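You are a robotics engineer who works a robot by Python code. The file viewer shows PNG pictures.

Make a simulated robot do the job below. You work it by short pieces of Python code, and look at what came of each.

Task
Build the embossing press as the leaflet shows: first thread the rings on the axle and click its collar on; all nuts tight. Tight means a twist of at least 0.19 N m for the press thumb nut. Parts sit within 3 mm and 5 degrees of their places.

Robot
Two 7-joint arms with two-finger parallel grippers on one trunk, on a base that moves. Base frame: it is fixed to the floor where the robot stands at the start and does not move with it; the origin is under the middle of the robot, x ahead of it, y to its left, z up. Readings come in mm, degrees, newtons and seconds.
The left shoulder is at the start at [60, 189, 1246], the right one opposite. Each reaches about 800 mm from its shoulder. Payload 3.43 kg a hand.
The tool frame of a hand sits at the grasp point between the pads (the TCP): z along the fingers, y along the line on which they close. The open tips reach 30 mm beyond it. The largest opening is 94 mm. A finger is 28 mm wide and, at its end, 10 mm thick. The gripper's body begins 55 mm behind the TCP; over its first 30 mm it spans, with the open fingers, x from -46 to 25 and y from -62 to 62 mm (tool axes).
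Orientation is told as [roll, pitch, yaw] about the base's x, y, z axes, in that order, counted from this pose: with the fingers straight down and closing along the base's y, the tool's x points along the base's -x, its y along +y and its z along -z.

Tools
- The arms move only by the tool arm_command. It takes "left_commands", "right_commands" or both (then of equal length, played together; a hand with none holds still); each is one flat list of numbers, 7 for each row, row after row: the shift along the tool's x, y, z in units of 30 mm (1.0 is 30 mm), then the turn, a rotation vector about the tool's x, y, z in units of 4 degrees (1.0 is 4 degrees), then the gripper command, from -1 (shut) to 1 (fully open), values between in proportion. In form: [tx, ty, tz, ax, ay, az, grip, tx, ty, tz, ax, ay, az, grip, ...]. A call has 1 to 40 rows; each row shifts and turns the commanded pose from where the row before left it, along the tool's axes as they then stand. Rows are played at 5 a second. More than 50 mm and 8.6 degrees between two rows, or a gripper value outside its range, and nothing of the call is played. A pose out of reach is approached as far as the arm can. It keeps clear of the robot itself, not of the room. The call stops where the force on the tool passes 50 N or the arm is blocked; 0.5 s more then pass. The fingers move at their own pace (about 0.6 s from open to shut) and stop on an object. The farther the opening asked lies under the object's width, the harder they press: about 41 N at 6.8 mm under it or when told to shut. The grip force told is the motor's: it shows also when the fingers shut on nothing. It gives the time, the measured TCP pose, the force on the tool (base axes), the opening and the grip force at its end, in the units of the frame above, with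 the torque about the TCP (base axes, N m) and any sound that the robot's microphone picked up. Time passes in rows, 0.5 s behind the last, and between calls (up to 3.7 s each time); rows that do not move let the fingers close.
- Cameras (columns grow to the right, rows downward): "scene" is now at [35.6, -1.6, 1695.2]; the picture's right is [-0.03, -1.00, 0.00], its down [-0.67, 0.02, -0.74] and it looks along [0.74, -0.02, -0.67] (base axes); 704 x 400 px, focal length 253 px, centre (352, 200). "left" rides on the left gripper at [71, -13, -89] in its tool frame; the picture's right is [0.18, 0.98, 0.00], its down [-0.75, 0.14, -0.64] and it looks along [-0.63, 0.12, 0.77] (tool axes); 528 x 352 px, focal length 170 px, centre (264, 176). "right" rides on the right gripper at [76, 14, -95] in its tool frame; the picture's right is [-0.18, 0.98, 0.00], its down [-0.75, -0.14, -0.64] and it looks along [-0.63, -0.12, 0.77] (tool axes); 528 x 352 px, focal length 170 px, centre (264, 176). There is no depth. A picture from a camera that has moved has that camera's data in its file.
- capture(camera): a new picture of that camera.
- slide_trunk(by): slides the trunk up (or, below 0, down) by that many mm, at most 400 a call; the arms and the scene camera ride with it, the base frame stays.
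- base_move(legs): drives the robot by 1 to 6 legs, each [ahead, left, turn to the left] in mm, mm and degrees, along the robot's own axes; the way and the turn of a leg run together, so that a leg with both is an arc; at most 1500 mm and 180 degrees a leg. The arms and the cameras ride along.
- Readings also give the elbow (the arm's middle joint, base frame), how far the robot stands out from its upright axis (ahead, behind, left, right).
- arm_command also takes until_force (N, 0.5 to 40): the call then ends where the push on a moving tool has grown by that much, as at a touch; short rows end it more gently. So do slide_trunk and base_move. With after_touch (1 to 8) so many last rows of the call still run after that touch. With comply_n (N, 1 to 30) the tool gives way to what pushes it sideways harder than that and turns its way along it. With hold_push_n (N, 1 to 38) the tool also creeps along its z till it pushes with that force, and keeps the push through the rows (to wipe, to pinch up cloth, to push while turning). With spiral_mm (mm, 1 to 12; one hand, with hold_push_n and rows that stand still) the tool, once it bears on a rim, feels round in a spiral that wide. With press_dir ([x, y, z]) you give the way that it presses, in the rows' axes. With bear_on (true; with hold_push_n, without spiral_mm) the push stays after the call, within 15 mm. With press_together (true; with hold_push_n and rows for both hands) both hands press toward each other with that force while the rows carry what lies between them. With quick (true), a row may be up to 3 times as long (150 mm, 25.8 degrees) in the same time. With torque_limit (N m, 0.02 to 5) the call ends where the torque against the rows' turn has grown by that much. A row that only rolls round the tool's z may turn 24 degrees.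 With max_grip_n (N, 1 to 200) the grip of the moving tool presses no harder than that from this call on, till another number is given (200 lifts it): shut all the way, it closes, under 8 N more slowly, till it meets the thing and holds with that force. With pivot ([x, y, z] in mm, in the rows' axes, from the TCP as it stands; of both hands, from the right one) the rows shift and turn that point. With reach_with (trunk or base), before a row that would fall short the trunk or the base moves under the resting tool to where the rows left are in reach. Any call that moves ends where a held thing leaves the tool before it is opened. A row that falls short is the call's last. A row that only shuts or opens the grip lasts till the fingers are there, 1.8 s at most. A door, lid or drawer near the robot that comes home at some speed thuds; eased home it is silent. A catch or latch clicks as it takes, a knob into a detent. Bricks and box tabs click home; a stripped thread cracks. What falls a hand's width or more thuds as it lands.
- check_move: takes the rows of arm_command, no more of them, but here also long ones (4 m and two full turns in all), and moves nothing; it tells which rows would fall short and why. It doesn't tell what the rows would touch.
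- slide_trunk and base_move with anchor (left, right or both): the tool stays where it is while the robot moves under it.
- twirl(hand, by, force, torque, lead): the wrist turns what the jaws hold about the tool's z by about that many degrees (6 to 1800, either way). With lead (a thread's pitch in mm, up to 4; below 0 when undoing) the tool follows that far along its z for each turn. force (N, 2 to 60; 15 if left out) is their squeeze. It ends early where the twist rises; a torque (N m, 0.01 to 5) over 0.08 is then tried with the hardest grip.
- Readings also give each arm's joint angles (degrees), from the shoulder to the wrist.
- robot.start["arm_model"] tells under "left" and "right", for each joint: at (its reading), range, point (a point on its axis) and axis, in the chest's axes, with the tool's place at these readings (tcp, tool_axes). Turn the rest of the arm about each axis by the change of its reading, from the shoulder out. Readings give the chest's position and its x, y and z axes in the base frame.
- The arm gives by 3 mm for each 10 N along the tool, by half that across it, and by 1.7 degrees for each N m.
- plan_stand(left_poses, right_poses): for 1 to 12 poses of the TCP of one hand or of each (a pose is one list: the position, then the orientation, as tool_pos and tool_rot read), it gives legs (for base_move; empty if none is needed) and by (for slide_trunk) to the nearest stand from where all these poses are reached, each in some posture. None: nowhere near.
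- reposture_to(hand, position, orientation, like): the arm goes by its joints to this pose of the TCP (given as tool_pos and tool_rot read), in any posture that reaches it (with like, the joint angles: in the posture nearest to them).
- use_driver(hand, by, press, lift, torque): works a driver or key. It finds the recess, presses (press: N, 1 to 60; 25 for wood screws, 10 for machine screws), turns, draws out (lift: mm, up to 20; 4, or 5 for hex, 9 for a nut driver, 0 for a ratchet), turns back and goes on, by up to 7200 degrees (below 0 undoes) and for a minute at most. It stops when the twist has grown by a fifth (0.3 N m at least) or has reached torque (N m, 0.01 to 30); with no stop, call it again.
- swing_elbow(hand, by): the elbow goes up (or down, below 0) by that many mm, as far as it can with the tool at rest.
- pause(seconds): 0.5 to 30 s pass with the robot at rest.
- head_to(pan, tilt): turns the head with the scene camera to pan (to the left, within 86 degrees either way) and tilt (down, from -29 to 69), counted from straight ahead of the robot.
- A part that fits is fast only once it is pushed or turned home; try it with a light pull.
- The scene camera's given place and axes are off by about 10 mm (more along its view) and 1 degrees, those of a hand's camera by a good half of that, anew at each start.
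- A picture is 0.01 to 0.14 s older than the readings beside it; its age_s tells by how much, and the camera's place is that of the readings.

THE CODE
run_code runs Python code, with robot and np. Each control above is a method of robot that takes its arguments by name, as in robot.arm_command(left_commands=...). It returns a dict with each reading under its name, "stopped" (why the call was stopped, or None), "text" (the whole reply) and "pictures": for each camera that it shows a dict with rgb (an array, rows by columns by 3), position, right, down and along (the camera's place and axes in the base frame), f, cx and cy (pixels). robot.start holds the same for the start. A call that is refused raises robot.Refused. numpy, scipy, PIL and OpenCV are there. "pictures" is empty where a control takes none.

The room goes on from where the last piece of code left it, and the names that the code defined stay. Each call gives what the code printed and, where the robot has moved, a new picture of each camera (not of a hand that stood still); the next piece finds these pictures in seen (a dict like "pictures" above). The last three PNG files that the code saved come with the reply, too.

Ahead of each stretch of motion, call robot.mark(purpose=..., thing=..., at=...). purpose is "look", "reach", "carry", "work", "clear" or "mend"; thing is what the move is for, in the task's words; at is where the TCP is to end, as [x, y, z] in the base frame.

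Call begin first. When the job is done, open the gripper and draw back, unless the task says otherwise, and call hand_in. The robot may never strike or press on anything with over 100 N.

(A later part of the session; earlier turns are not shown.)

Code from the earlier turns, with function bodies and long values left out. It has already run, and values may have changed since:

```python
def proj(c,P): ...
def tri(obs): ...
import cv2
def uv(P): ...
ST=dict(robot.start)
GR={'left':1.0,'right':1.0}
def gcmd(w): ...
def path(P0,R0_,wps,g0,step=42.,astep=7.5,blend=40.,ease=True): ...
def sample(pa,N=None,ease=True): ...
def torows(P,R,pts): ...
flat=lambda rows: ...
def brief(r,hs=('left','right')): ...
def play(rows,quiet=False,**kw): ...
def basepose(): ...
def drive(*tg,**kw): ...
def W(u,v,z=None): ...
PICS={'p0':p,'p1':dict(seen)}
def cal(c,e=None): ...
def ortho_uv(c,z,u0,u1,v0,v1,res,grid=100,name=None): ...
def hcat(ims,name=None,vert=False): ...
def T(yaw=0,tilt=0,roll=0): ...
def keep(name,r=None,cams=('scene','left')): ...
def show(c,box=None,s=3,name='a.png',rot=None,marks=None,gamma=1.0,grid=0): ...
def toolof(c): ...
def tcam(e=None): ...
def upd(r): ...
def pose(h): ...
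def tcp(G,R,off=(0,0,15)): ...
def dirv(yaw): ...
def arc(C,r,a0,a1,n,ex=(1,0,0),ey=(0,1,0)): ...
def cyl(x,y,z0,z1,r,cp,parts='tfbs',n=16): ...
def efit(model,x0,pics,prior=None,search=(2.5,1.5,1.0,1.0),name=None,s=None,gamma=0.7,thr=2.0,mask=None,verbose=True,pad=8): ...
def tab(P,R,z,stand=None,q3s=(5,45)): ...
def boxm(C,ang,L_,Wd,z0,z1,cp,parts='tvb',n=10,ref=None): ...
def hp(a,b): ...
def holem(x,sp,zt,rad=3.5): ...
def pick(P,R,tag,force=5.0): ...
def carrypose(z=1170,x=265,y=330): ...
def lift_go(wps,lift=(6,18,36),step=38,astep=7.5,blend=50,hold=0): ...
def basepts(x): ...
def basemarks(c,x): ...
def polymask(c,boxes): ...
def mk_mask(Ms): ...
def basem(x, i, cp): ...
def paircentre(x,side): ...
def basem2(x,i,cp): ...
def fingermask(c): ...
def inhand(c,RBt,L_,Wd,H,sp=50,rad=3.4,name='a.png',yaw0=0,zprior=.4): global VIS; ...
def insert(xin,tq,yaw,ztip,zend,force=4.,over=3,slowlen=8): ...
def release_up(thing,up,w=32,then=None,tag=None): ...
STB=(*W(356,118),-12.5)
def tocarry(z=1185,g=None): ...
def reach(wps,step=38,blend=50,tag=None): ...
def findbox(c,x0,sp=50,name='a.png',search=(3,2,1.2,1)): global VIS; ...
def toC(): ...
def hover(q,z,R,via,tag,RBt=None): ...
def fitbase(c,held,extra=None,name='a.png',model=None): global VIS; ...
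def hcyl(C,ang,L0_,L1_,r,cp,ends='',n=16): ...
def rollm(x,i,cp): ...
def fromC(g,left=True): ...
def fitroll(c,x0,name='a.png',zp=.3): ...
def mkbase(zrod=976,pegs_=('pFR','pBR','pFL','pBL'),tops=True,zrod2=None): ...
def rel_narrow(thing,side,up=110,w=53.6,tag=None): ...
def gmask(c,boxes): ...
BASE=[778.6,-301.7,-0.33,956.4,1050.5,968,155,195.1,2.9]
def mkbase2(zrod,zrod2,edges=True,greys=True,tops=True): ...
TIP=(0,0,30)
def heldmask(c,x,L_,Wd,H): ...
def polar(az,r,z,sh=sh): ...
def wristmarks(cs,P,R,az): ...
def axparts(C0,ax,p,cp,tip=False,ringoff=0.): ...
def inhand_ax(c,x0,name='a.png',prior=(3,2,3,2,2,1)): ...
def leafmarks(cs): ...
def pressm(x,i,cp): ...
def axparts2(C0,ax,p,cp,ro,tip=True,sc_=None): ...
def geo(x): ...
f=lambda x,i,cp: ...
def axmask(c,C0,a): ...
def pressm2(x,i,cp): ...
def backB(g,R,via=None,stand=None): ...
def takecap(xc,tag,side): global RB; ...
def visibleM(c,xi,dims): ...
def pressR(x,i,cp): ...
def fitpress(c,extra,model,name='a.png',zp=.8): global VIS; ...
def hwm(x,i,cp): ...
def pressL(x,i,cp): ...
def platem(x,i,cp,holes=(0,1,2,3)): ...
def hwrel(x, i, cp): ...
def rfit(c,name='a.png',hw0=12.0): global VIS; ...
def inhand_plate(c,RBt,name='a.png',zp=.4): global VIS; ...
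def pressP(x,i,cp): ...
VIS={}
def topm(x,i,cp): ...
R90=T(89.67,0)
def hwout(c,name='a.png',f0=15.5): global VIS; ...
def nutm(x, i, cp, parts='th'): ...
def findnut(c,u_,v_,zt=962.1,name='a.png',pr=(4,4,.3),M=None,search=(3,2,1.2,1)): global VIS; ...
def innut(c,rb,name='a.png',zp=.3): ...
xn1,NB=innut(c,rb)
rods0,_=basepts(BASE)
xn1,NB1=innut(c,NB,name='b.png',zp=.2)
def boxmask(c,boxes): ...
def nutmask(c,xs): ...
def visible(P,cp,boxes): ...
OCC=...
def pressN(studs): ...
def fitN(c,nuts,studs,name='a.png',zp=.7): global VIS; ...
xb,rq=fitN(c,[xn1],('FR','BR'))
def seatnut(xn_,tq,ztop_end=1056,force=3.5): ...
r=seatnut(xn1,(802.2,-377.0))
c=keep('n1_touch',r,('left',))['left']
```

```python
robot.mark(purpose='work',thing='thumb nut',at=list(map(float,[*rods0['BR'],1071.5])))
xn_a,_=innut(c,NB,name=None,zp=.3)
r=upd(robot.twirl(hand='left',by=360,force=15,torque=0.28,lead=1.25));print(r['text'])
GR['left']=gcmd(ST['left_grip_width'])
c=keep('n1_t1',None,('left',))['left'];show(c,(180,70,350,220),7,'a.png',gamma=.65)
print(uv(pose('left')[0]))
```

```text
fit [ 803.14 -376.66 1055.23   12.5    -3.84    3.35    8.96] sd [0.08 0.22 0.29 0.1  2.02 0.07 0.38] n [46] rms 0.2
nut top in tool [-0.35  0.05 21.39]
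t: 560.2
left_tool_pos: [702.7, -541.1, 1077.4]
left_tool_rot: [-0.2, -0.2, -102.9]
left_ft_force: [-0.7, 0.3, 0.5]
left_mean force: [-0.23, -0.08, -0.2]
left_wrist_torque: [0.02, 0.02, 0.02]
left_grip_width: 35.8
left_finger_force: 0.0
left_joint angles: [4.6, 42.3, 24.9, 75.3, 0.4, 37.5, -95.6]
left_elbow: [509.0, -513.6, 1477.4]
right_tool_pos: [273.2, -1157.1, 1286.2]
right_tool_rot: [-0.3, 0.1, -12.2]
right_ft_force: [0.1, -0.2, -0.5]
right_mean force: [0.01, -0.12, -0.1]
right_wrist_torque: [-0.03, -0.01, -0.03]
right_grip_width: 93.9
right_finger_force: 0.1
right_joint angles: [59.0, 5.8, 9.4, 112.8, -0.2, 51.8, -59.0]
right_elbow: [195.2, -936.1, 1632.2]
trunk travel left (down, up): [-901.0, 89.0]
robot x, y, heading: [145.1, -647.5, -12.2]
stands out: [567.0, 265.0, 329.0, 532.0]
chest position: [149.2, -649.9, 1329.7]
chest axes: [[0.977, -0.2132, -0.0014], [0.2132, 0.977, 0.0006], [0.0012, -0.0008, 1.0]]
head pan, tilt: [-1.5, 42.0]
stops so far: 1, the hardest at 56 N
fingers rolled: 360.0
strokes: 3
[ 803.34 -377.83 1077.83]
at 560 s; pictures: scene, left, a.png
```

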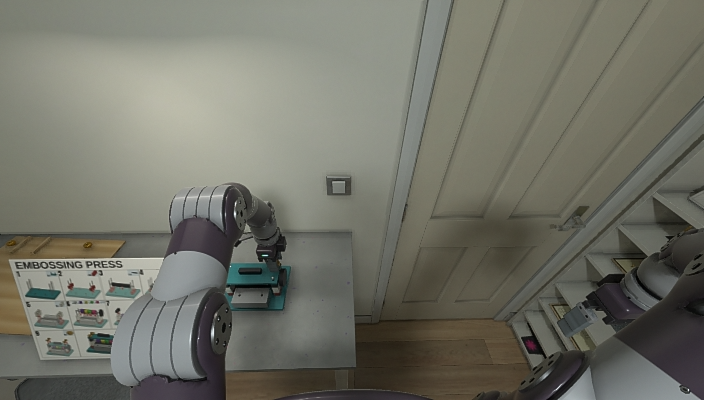

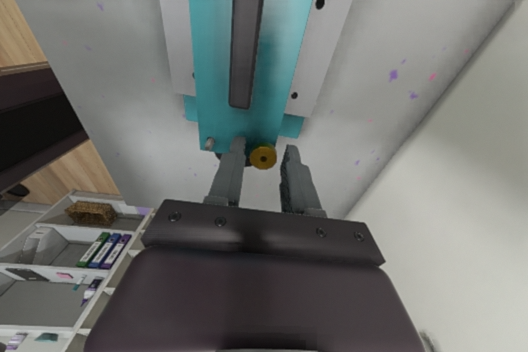

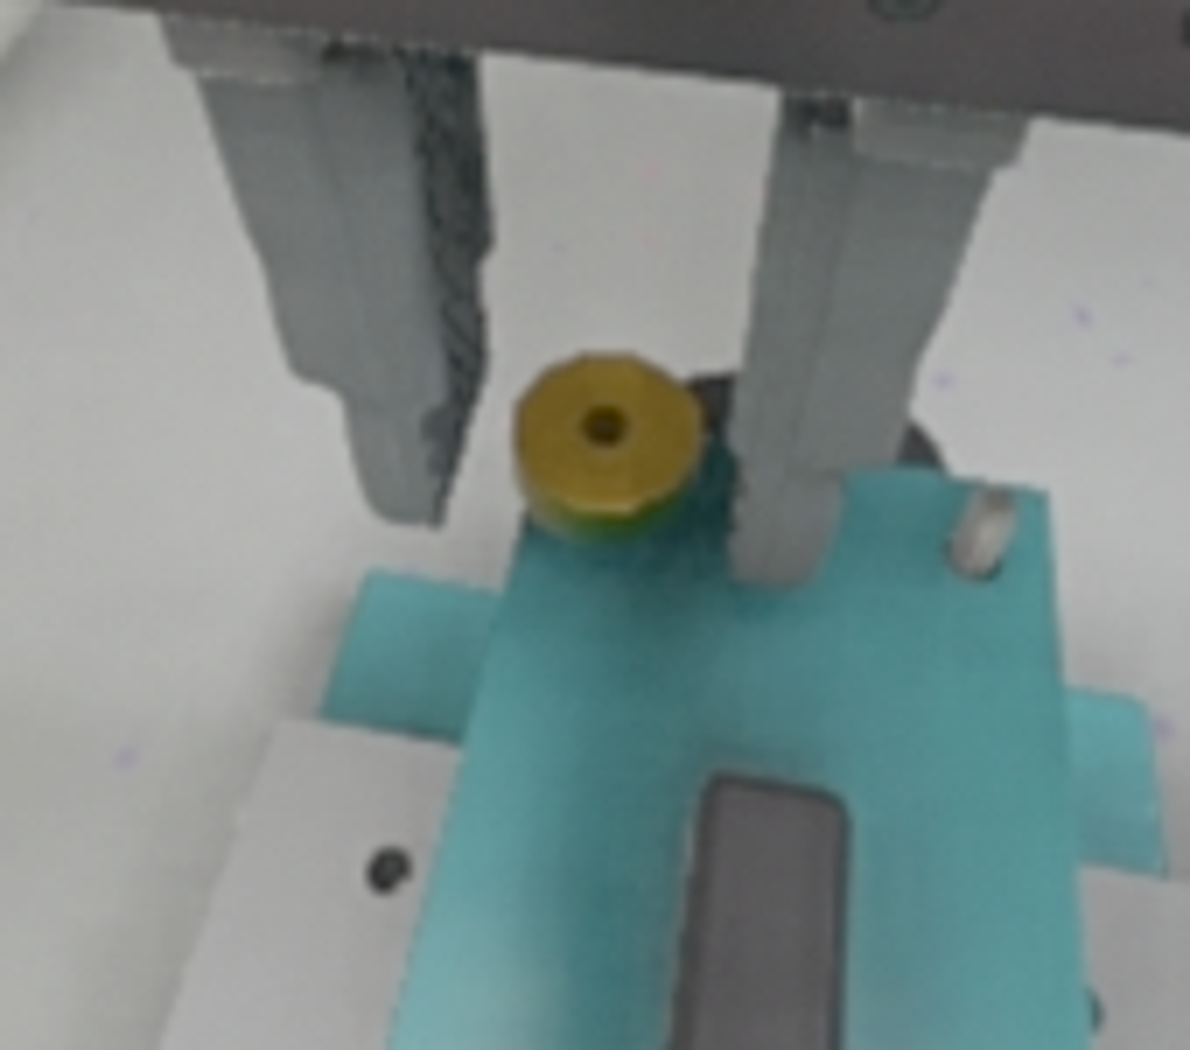

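```python
def nutheight(c,k,others=(),studs=(),z0=1055,name='a.png',name2=None):
    rods,_=basepts(BASE);q0=uv(np.array([*rods[k],0]))
    Pt,Rt=toolof(c);g0=uv(Pt)
    x0=findnut(c,g0[0],g0[1],z0,None,(3,3,.05),search=(4,2.5,1.2,1))
    xb,rq=fitN(c,[x0]+list(others),studs,name=name2)
    cc=cal(c);P0=W(*x0[:3]);d=P0-cc['position'];d/=-d[2];s=W(*rq[k]);t=((s-P0[:2])@d[:2])/(d[:2]@d[:2]);P1=P0+t*d
    print(k,'nut top over base top',round(P1[2]-xb[3],2),'side miss',round(float(np.linalg.norm(P1[:2]-s)),2),'| stud in tool',Rt.T@(P1-Pt));return P1[2]-xb[3],Rt.T@(P1-Pt)
nutheight(PICS['n1_touch']['left'],'BR',studs=('FR',));nutheight(c,'BR',studs=('FR',),name2='a.png')
```

```text
fit [ 803.09 -376.52 1055.     12.53   -3.74    3.36    8.92] sd [0.07 0.1  0.05 0.1  2.04 0.07 0.38] n [46] rms 0.2
fit [ 778.64 -301.61   -0.35  956.21   -0.47    0.88] sd [0.09 0.13 0.08 0.22 0.14 0.12] n [89] rms 0.22
BR nut top over base top 99.16 side miss 0.05 | stud in tool [-0.24  0.06 21.26]
fit [ 803.27 -379.19 1055.     12.64   -6.66    3.03    8.43] sd [0.05 0.08 0.05 0.06 1.86 0.07 0.33] n [59] rms 0.19
fit [ 778.7  -302.28   -0.26  958.3    -0.44   -0.07] sd [0.03 0.06 0.03 0.08 0.05 0.16] n [176] rms 0.24
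BR nut top over base top 99.25 side miss 0.37 | stud in tool [ 0.45 -0.33 20.27]
at 560 s; pictures: a.png
```

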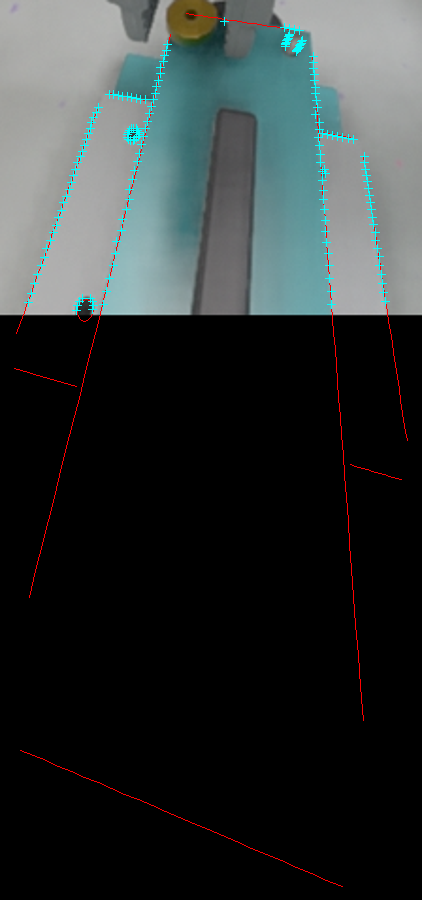

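```python
def tw(**kw):
    r=upd(robot.twirl(hand='left',**kw));brief(r,('left',));GR['left']=gcmd(ST['left_grip_width']);return r
r=tw(by=1800,force=15,torque=0.28,lead=1.2)
c=keep('n1_t2',None,('left',))['left'];show(c,(180,70,350,220),7,'a.png',gamma=.65)
print(uv(pose('left')[0]))
```

```text
t 626.5 stopped: None
  left [701.7, -541.2, 1074.3] [0.0, -0.2, -154.0] F [-0.5, 0.1, 0.6] T [-0.01, -0.01, -0.02] w 35.4 gf 0.1 q [4.5, 41.2, 27.7, 73.3, 0.2, 37.8, -146.5]
  | stops so far: 1, the hardest at 56 N
  | fingers rolled: 1130.0
  | strokes: 7
[ 802.87 -378.31 1073.95]
at 627 s; pictures: scene, left, a.png
```

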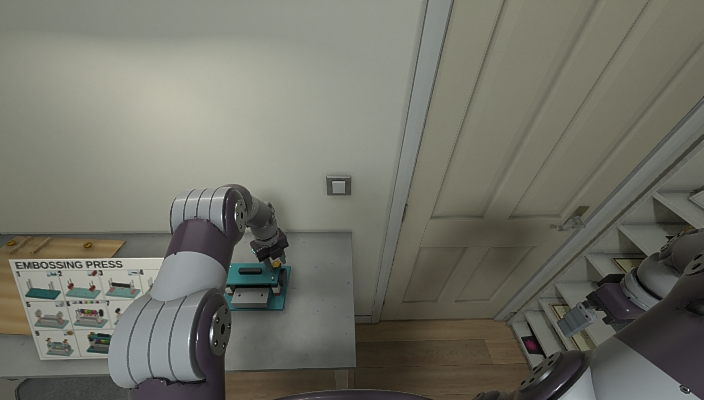

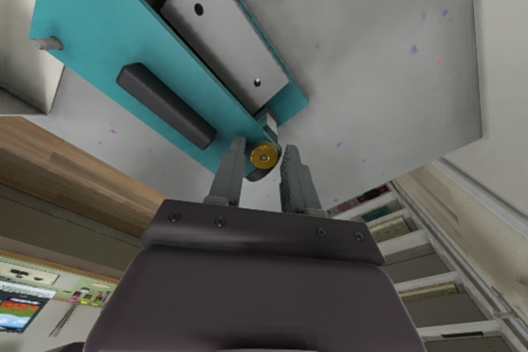

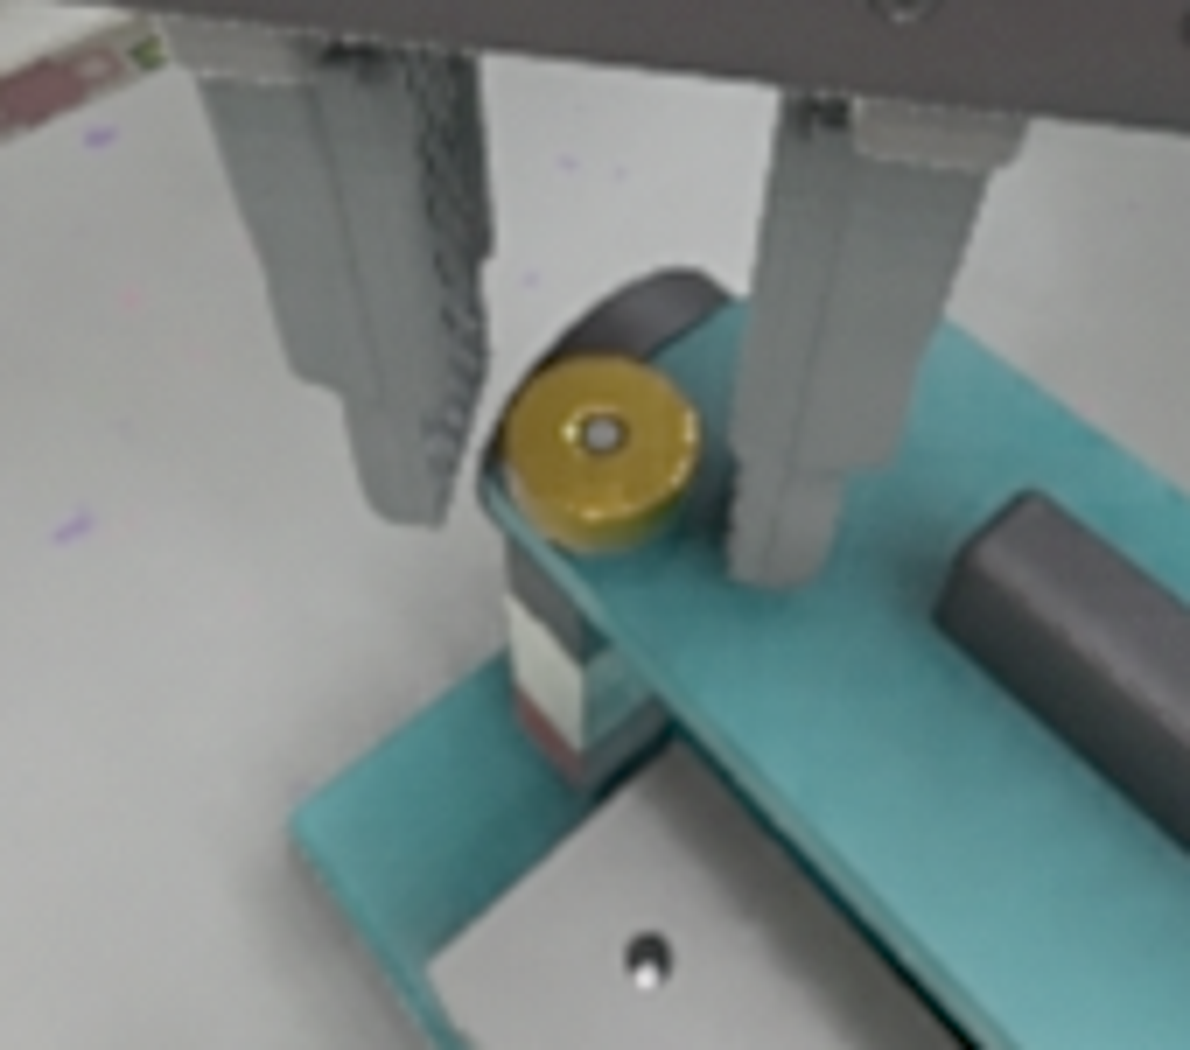

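```python
print({k:v for k,v in r.items() if k not in ('text','pictures') and not k.startswith(('left_','right_'))})
nutheight(c,'BR',studs=('FL',),z0=1051.5,name2='a.png')
```

```text
{'stopped': None, 't': 626.5, 'trunk travel left (down, up)': [-901.0, 89.0], 'robot x, y, heading': [145.1, -647.5, -12.2], 'stands out': [594.0, 265.0, 309.0, 532.0], 'chest position': [149.2, -649.9, 1329.7], 'chest axes': [[0.977, -0.2132, -0.0014], [0.2132, 0.977, 0.0006], [0.0012, -0.0008, 1.0]], 'head pan, tilt': [-1.5, 42.0], 'stops so far': '1, the hardest at 56 N', 'fingers rolled': 1130.0, 'strokes': 7}
fit [ 803.64 -379.06 1051.5    13.08    1.53    2.64    8.53] sd [0.09 0.09 0.05 0.07 2.05 0.07 0.34] n [56] rms 0.28
fit [ 779.01 -303.19   -0.11  956.37   -0.81    0.61] sd [0.05 0.04 0.03 0.08 0.06 0.07] n [171] rms 0.22
BR nut top over base top 96.27 side miss 0.36 | stud in tool [ 0.97  0.93 21.31]
at 627 s; pictures: a.png
```

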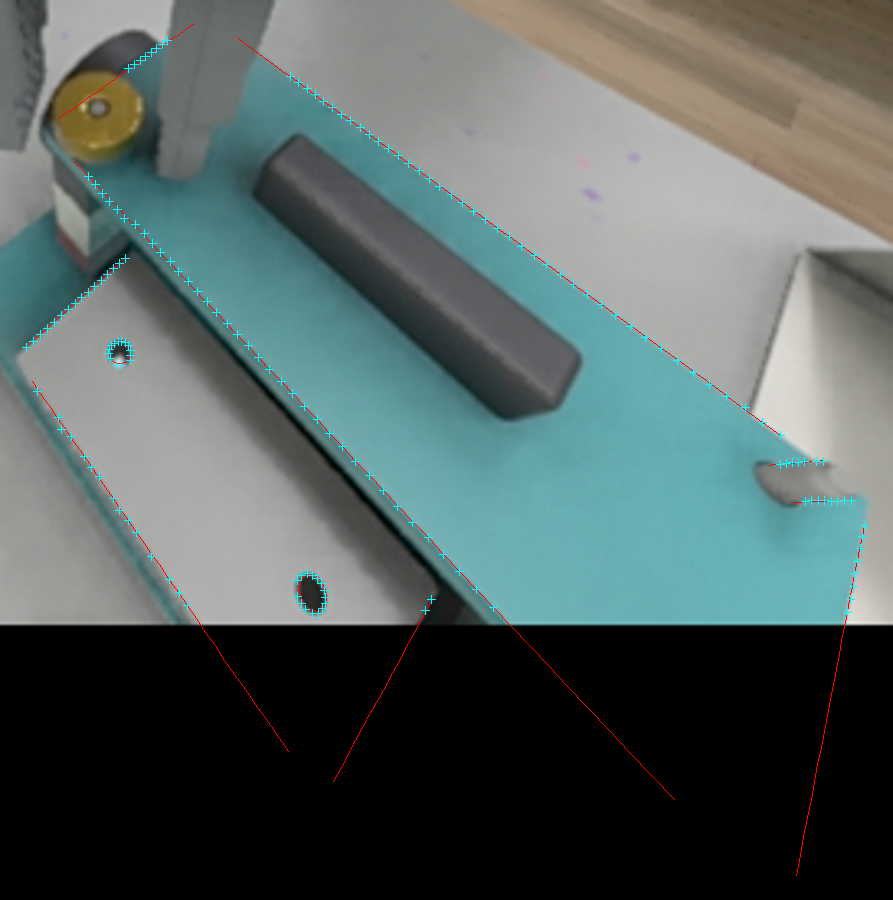

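```python
r=tw(by=1800,force=15,torque=0.28,lead=1.0)
print({k:v for k,v in r.items() if k not in ('text','pictures') and not k.startswith(('left_','right_'))})
c=keep('n1_t3',None,('left',))['left'];show(c,(180,70,350,220),7,'a.png',gamma=.65)
print(uv(pose('left')[0]))
```

```text
t 678.3 stopped: the twist at the wrist rose to the torque asked for
  left [704.8, -540.6, 1075.3] [0.0, 0.6, 12.8] F [0.7, -0.1, 0.4] T [0.02, -0.05, 0.01] w 37.0 gf 0.0 q [4.7, 41.9, 27.0, 72.9, 0.4, 38.6, 20.0]
  | stops so far: 1, the hardest at 56 N
  | fingers rolled: 430.0
  | strokes: 6
  | stopped: the twist at the wrist rose to the torque asked for
{'stopped': 'the twist at the wrist rose to the torque asked for', 't': 678.3, 'trunk travel left (down, up)': [-901.0, 89.0], 'robot x, y, heading': [145.1, -647.5, -12.2], 'stands out': [569.0, 265.0, 279.0, 532.0], 'chest position': [149.2, -649.8, 1329.7], 'chest axes': [[0.977, -0.2132, -0.0014], [0.2132, 0.977, 0.0005], [0.0012, -0.0008, 1.0]], 'head pan, tilt': [-1.5, 42.0], 'stops so far': '1, the hardest at 56 N', 'fingers rolled': 430.0, 'strokes': 6}
[ 804.5  -376.18 1074.42]
at 678 s; pictures: scene, left, a.png
```

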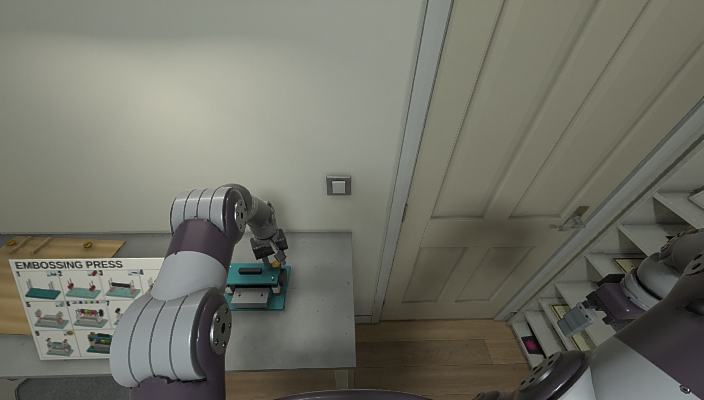

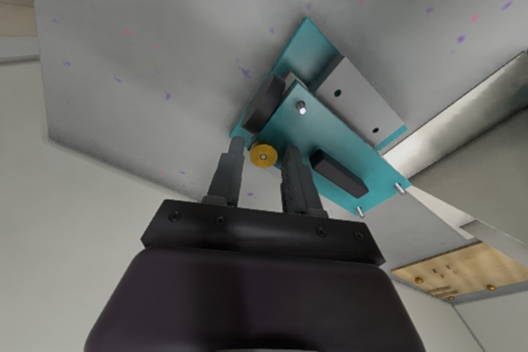

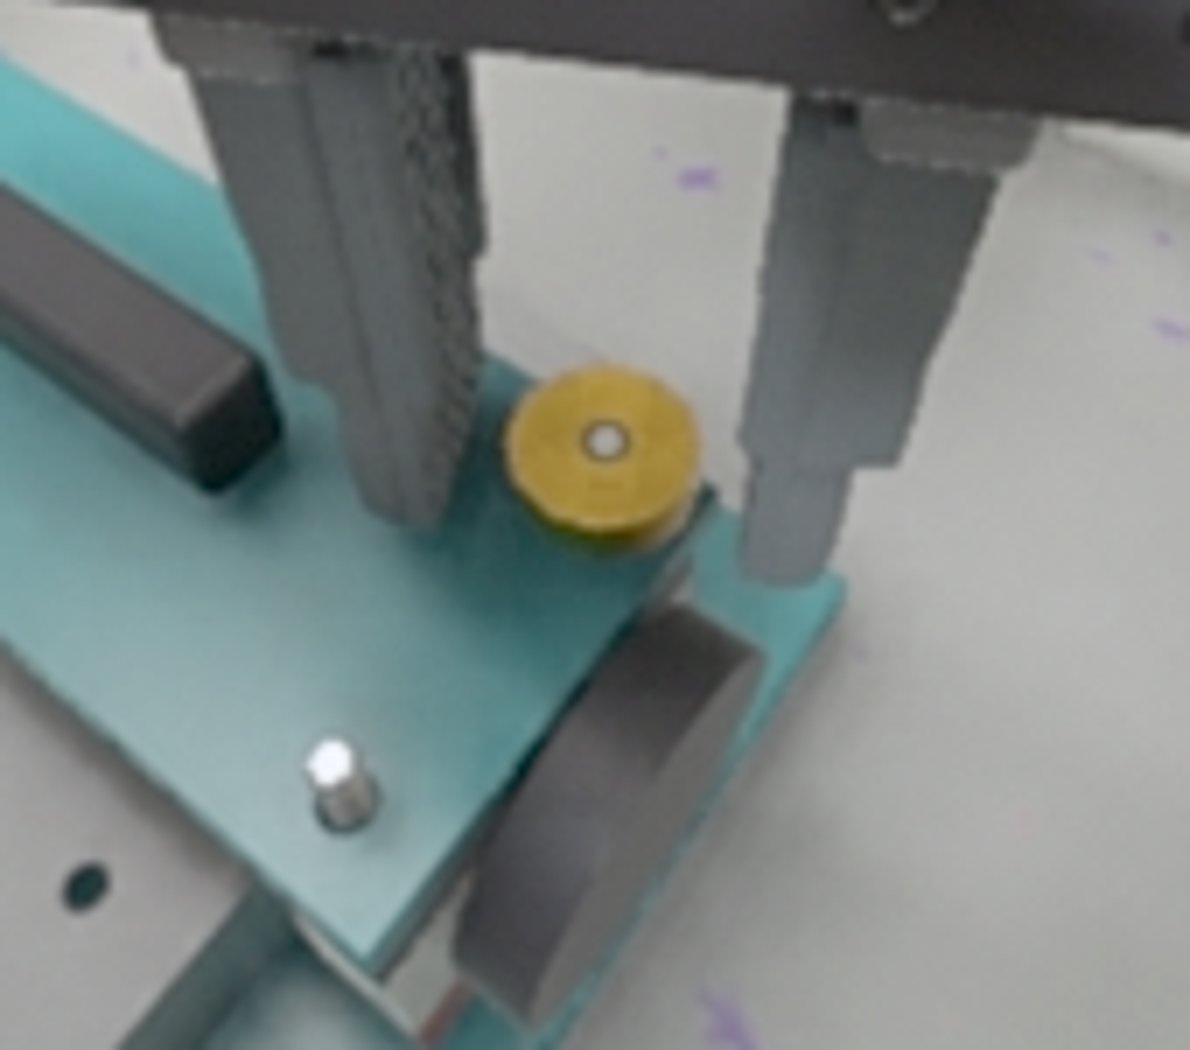

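```python
nutheight(c,'BR',studs=('FR','FL','BL'),z0=1050.5,name2='a.png')
# leaflet's near corner and edge, triangulated from hand pictures
for k,box in (('q20',(455,200,505,250)),('q23',(0,140,50,190)),('q12',(45,215,95,265))):
    pass
ims=[show(PICS[k]['left'],b,9,None,gamma=1.2,grid=10,rot=False) for k,b in (('q20',(455,200,505,250)),('q23',(0,140,50,190)),('q12',(45,215,95,265)))]
hcat(ims,'b.png')
```

```text
fit [ 803.96 -376.75 1050.5    12.75    0.57    2.07    7.45] sd [0.08 0.07 0.05 0.07 1.96 0.07 0.33] n [63] rms 0.29
fit [ 778.6  -302.28   -0.47  956.8    -0.36    0.69] sd [0.03 0.07 0.03 0.08 0.05 0.07] n [230] rms 0.22
BR nut top over base top 95.56 side miss 0.05 | stud in tool [ 1.73 -0.5  22.08]
at 678 s; pictures: a.png, b.png
```

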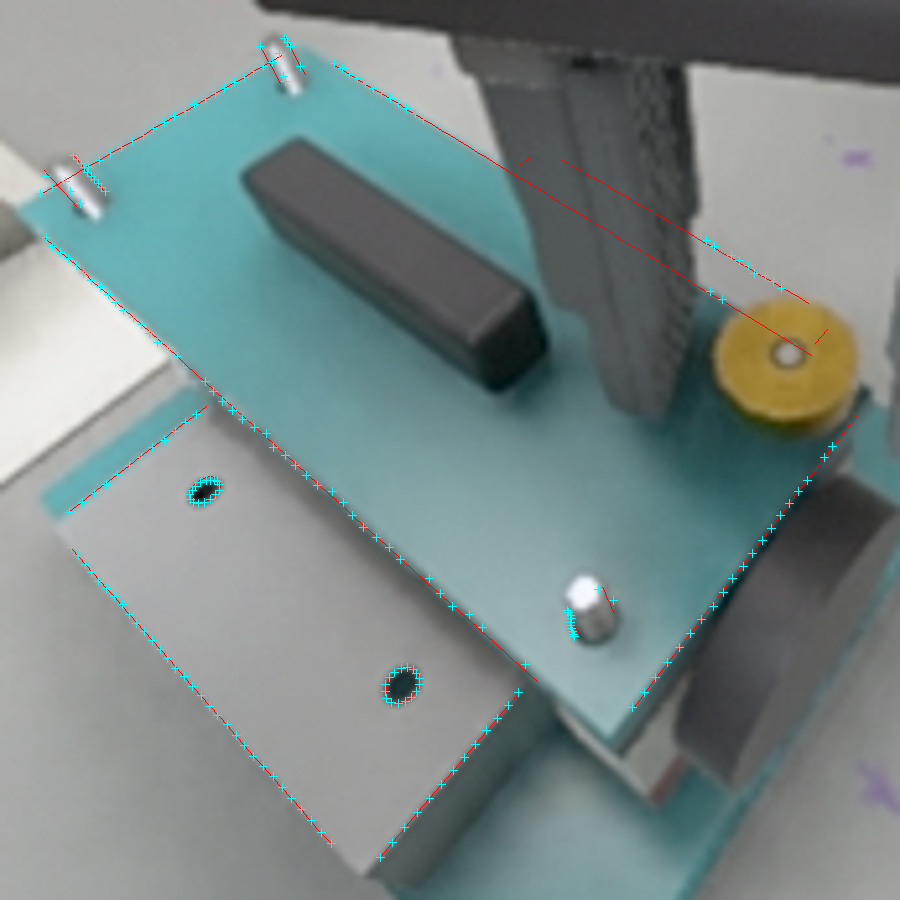

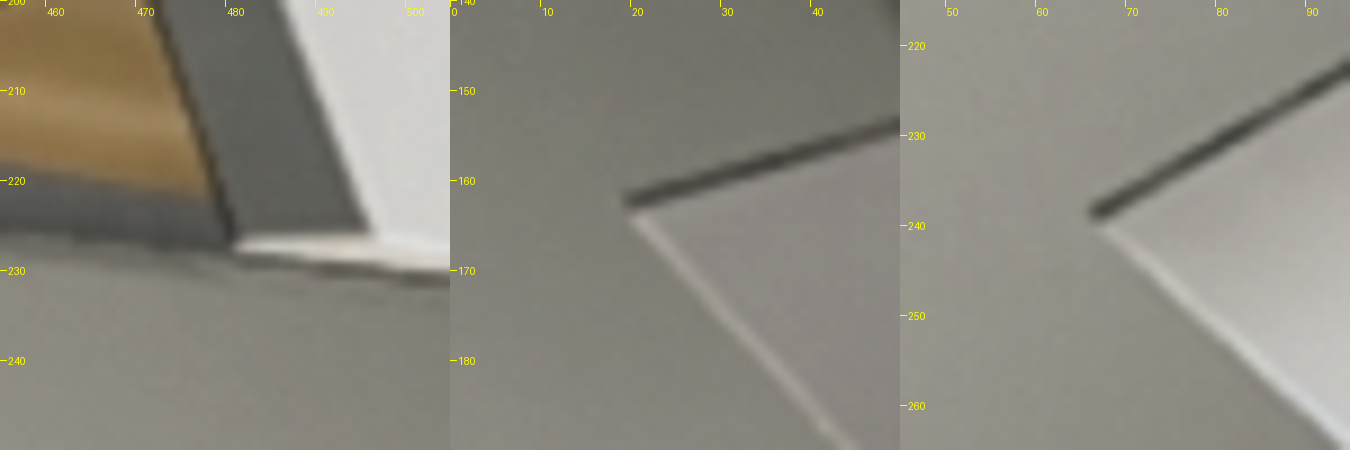

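```python
ob=[(cal(PICS['q20']['left']),481,227.5),(cal(PICS['q23']['left']),19.2,162.5),(cal(PICS['q12']['left']),66,238.7)]
t_=tri(ob);print(t_);Pc=t_[0] if isinstance(t_,tuple) else t_;print(uv(np.array(Pc)))
# outline of gripper body from own camera: project candidate boxes
c=PICS['n1_t3']['left'];tc=tcam()
mk_=[(proj(tc,np.array([[x,y,z] for y in (-hw_,hw_)],float)),col) for x,hw_,z,col in ((24,45,-57,(255,0,0)),(24,45,-72,(255,255,0)),(24,45,-90,(0,255,0)),(24,45,-105,(0,255,255)))]
show(c,(60,180,460,352),3.5,'a.png',gamma=.5,marks=mk_)
ims=[]
for k in ('p0',):
    s=PICS[k]['scene'];ims.append(show(s,(80,250,200,345),7,None,gamma=.55));ims.append(show(s,(365,205,460,300),7,None,gamma=.55))
hcat(ims,'b.png')
s=keep('s40',None,('scene',))['scene'];show(s,(225,195,305,290),10,'c.png',gamma=.55)
```

```text
(array([ 669.77, -327.91, 1202.46]), [array([-2.7, -4.2]), array([-1.7,  0.7]), array([-0.2,  0.2])])
[ 724.87 -175.17 1202.46]
at 678 s; pictures: a.png, b.png, c.png
```

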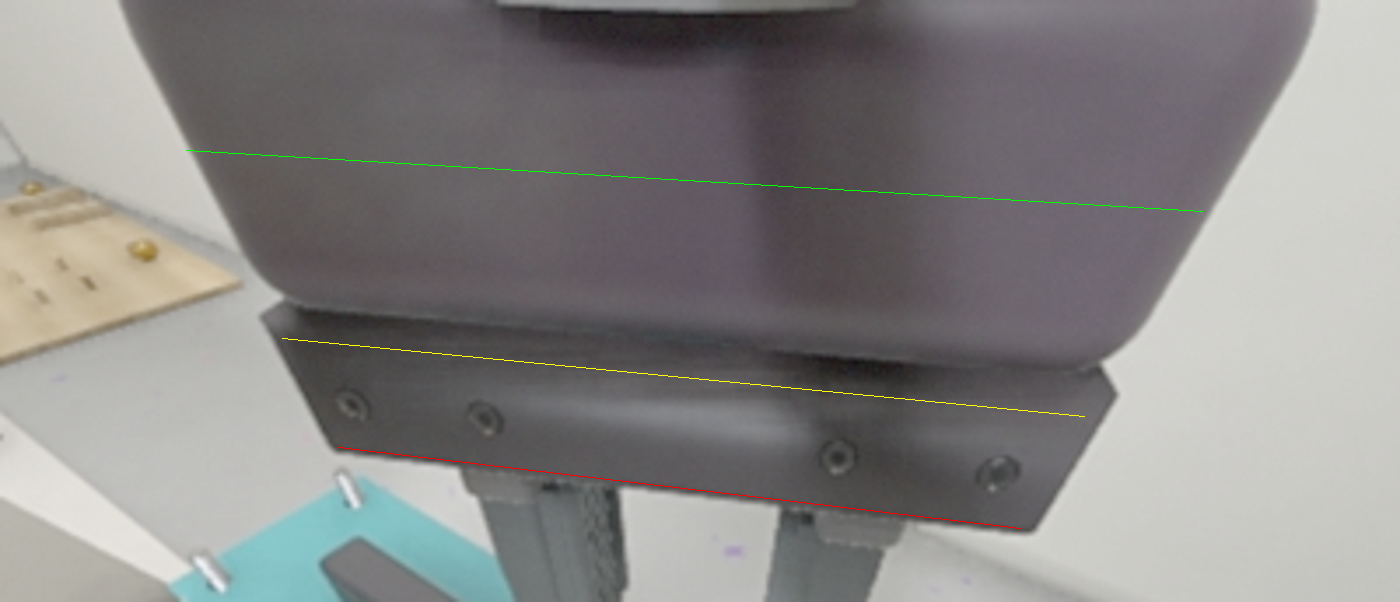

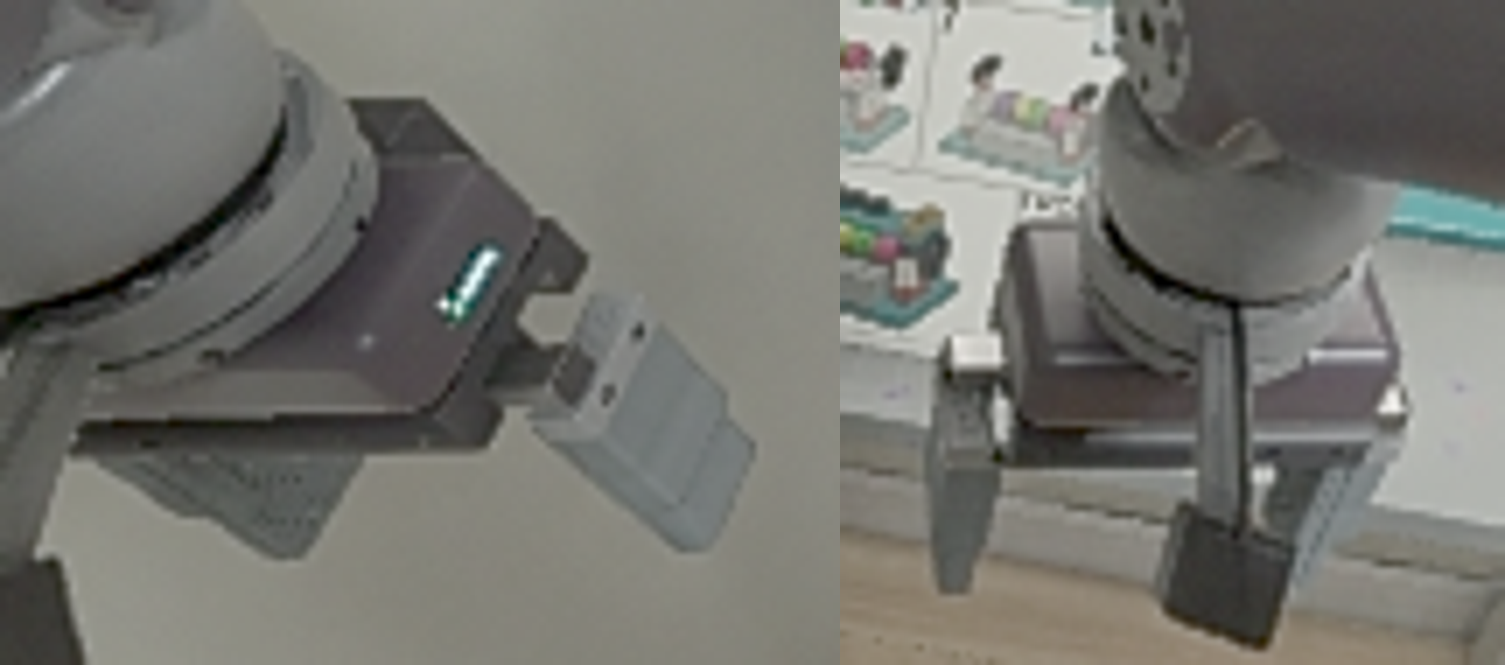

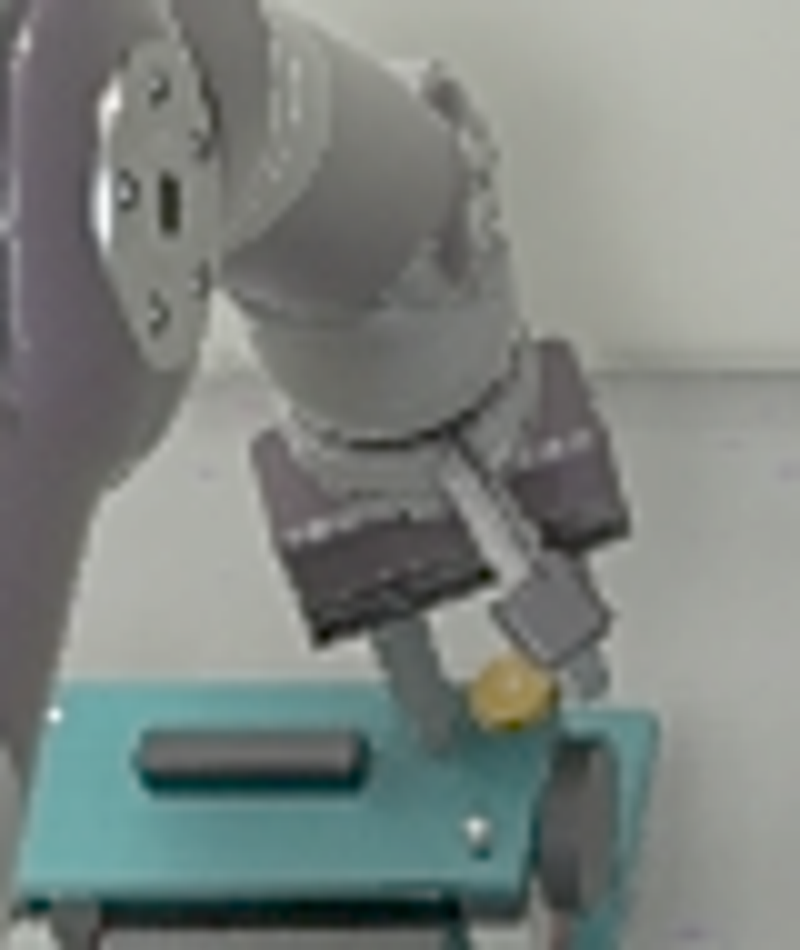

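```python
for hd,tl in ((55,28),(55,31),(45,28),(45,31)):
    R_=T(hd,tl);print(hd,tl,[tab(tcp(W(962,675,z)+(8-b)*dirv(hd),R_,TIP),R_,1329,STB,(10,)) for z,b in ((958.5,0),(992,16))])
R_=T(5.5,30);print([tab(tcp(W(753,-376.5,z)+8*dirv(5.5),R_,TIP),R_,1329,(*W(285,-605),-12.5),(25,)) for z in (1052,1070,1110)])
cc=cal(PICS['reach_plate']['left'])
im=ortho_uv(cc,961,880,1030,590,740,0.2,grid=25,name='a.png')
```

```text
55 28 [[[30, 95, 10, 9, -17, 42, 35]], [[30, 77, 10, 40, -25, 29, 45]]]
55 31 [[[30, 87, 10, 27, -26, 30, 45]], [[29, 76, 10, 46, -34, 24, 54]]]
45 28 [[[32, 88, 10, 24, -12, 31, 22]], [[32, 75, 10, 45, -16, 23, 27]]]
45 31 [[[32, 84, 10, 33, -18, 23, 28]], [[31, 74, 10, 50, -24, 17, 35]]]
[[[6, 32, 25, 116, 0, -24, 0]], [[6, 29, 25, 117, 0, -21, 0]], [[6, 21, 25, 118, 0, -14, 0]]]
at 678 s; pictures: a.png
```

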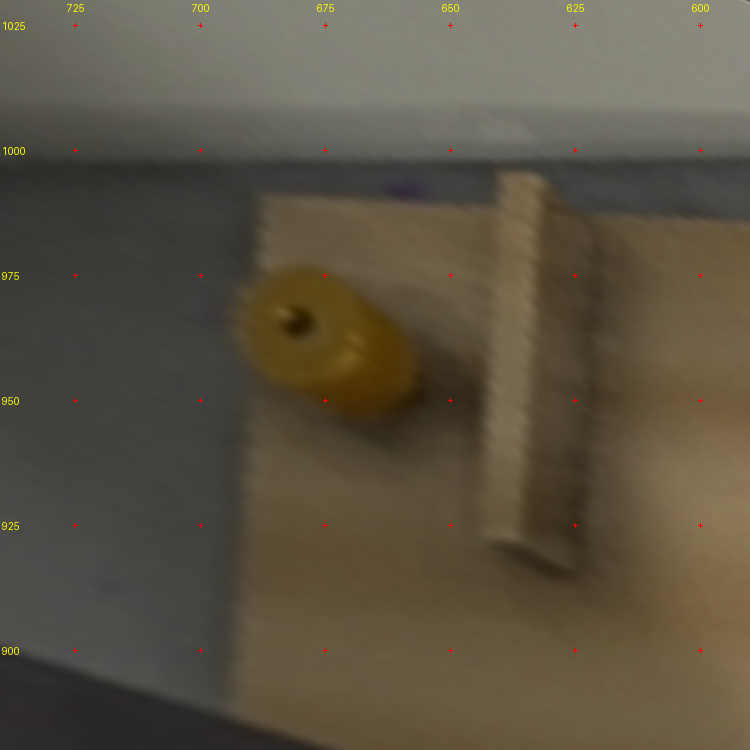

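```python
Rn=T(40,32);n3=np.array([964.5,679.])
Pt,Rt=pose('left')
robot.mark(purpose='clear',thing='thumb nut',at=list(map(float,Pt+[0,0,60])))
g=gcmd(40)
pts=[(Pt+[0,0,d],Rt,GR['left']) for d in (5,16,36)]+sample(path(Pt+[0,0,36],Rt,[(W(735,-345,1155),T(30,0),g),(carrypose(1185),T(35,0),g)],GR['left'],step=42,blend=40))
r=play({'left':torows(Pt,Rt,pts)});assert not r['stopped']
robot.mark(purpose='reach',thing='thumb nut',at=list(map(float,tcp(W(*n3,959.1)+6*dirv(40),Rn,TIP))))
r=drive(STB);print(uv(np.array([*basepose()[:2],0])))
c=reach([(W(790,560,1130),T(38,12)),(tcp(W(*n3,1035)-32*dirv(40),Rn,TIP),Rn),(tcp(W(*n3,990)-12*dirv(40),Rn,TIP),Rn)],tag='reach_nut3',blend=35)
xn=findnut(c,*n3,search=(5,3,2,1.2,1))
show(c,(180,70,350,220),7,'b.png',gamma=.65)
```

```text
t 681.8 stopped: None
  left [478.1, -382.0, 1184.2] [-0.2, -0.2, 22.4] F [0.6, -0.3, 0.0] T [0.01, 0.01, 0.01] w 40.2 gf 0.0 q [35.2, -5.2, 34.1, 123.2, 0.4, 27.7, -0.9]
  | left joints allow a turn about the tool's z of: [170.0, -170.0]
  | stops so far: 1, the hardest at 56 N
t 685.9 stopped: None
  | stops so far: 1, the hardest at 56 N
  base [373.6   37.5  -12.58] [378.7, 39.6, -12.5] chest [373.6, 37.5, 1331.9] out [319.0, 264.0, 385.0, 533.0]
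[356.63 117.47   0.  ]
every row is in reach 13
t 689.6 stopped: None
  left [1064.5, 441.3, 1014.8] [-0.2, -31.9, 27.6] F [1.0, 0.1, 0.9] T [0.04, 0.02, 0.02] w 40.2 gf 0.0 q [32.8, 68.1, 20.0, 46.3, -14.8, 14.4, 20.6]
  | left joints allow a turn about the tool's z of: [200.0, -150.0]
  | stops so far: 1, the hardest at 56 N
  miss uvz [ 0.72 -0.13 -0.74] deg [-0.09 -0.07 -0.14] | reading-cam [-0.03  0.32  0.1 ]
fit [966.3  677.14 961.71  12.07   1.57   2.73   9.13] sd [0.32 0.32 0.27 0.09 2.66 0.09 0.18] n [64] rms 0.25
at 690 s; pictures: scene, right, left, a.png, b.png
```

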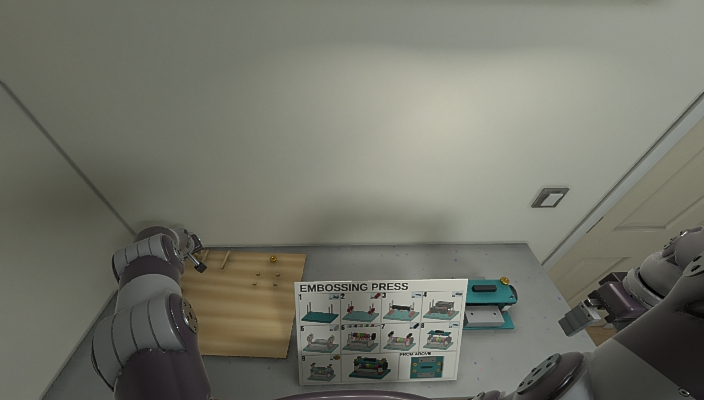

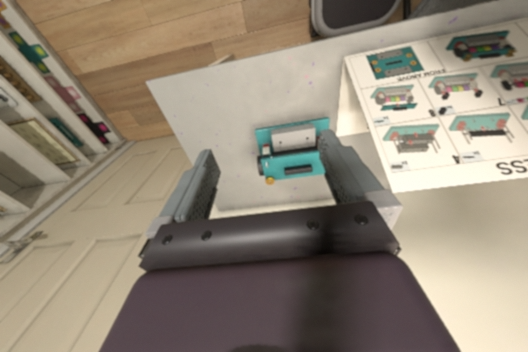

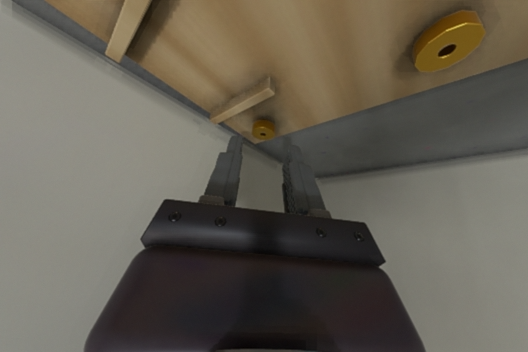

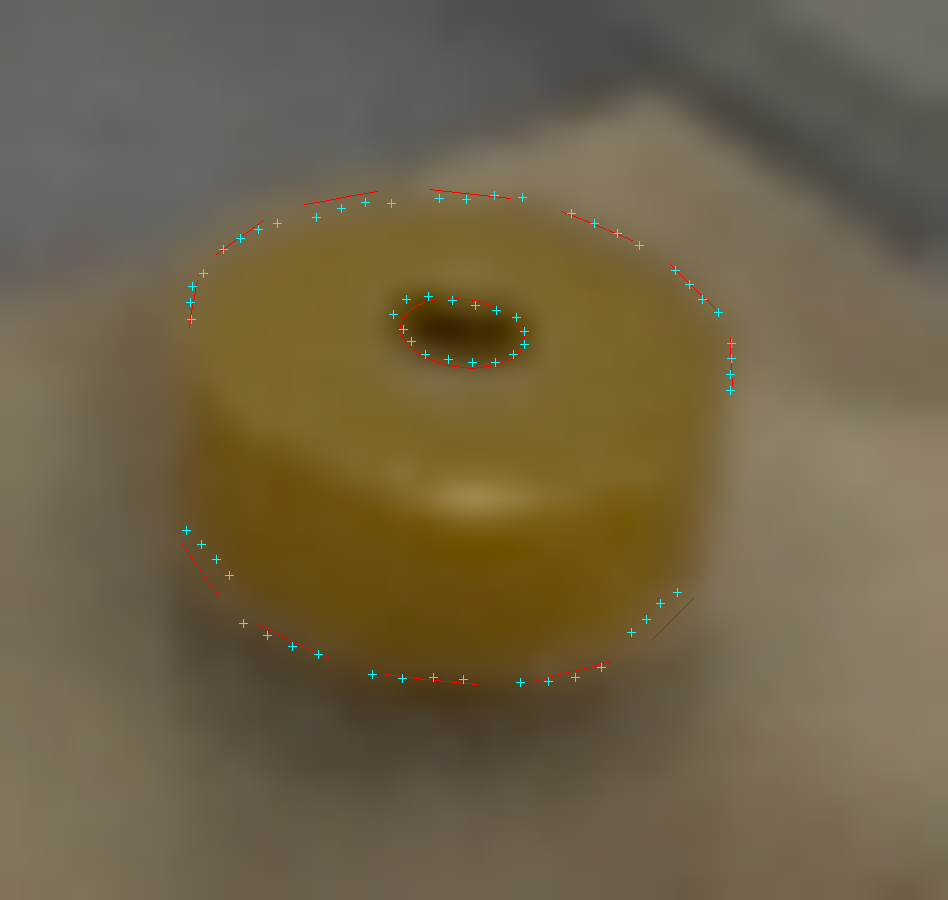

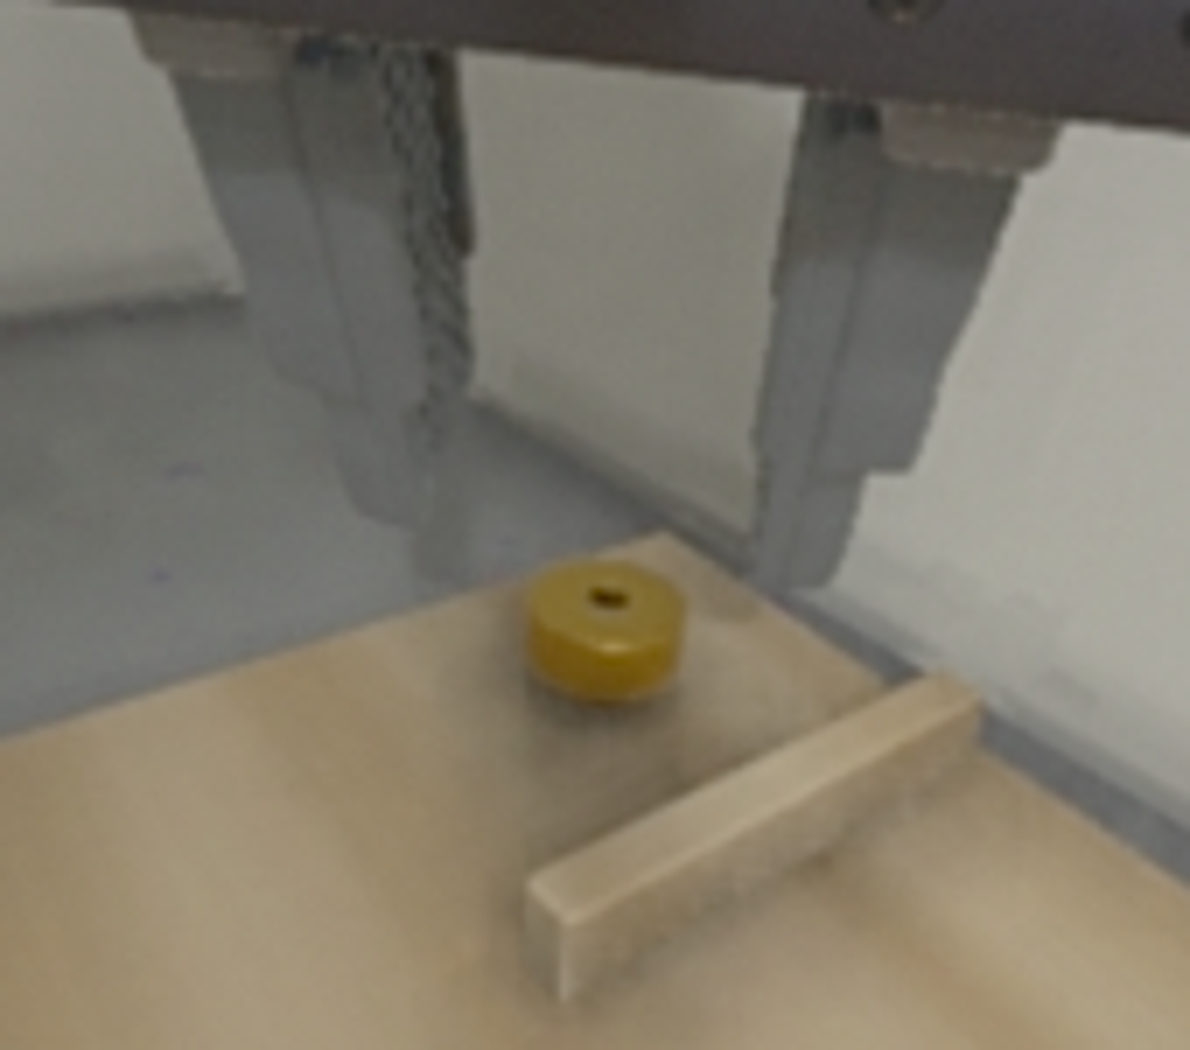

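```python
Pg=tcp(W(xn[0],xn[1],959.3)+5.5*dirv(40),Rn,TIP)
Pt,Rt=pose('left');t_=robot.check_move(left_commands=flat(torows(Pt,Rt,[(Pg,Rn,GR['left'])])))['text'];print(t_);assert t_.startswith('every')
c=pick(Pg,Rn,'nut3',force=4)
Pt,Rt=pose('left');rb=Rt.T@(W(xn[0],xn[1],961.9)-Pt);print(rb);rb[1]=0
xn1,NB=innut(c,rb,zp=.4)
```

```text
every row is in reach
t 691.6 stopped: None
  left [1079.3, 447.2, 984.4] [-0.2, -31.8, 27.6] F [-0.4, -0.3, 0.6] T [-0.04, 0.0, 0.0] w 40.2 gf 0.1 q [32.8, 80.0, 13.2, 37.0, -11.6, 18.4, 17.2]
  | left joints allow a turn about the tool's z of: [190.0, -160.0]
  | stops so far: 1, the hardest at 56 N
  miss uvz [0.02 0.66 0.46] deg [-0.14  0.02  0.01] | reading-cam [-1.6  -0.59 -0.8 ]
t 692.1 stopped: None
  left [1079.3, 447.6, 984.1] [-0.1, -31.8, 27.6] F [-0.3, 0.0, -0.2] T [0.04, 0.0, -0.02] w 23.6 gf 40.9 q [32.9, 80.2, 13.0, 36.8, -11.5, 18.7, 17.1]
  | left joints allow a turn about the tool's z of: [190.0, -160.0]
  | stops so far: 1, the hardest at 56 N
[ 3.92 -0.79 24.74]
fit [967.12 678.66 962.24  12.76  -3.26   2.83   9.11] sd [0.45 0.46 0.3  0.13 2.99 0.09 0.18] n [53] rms 0.2
nut top in tool [ 2.37 -0.15 25.29]
at 692 s; pictures: scene, left, a.png
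```

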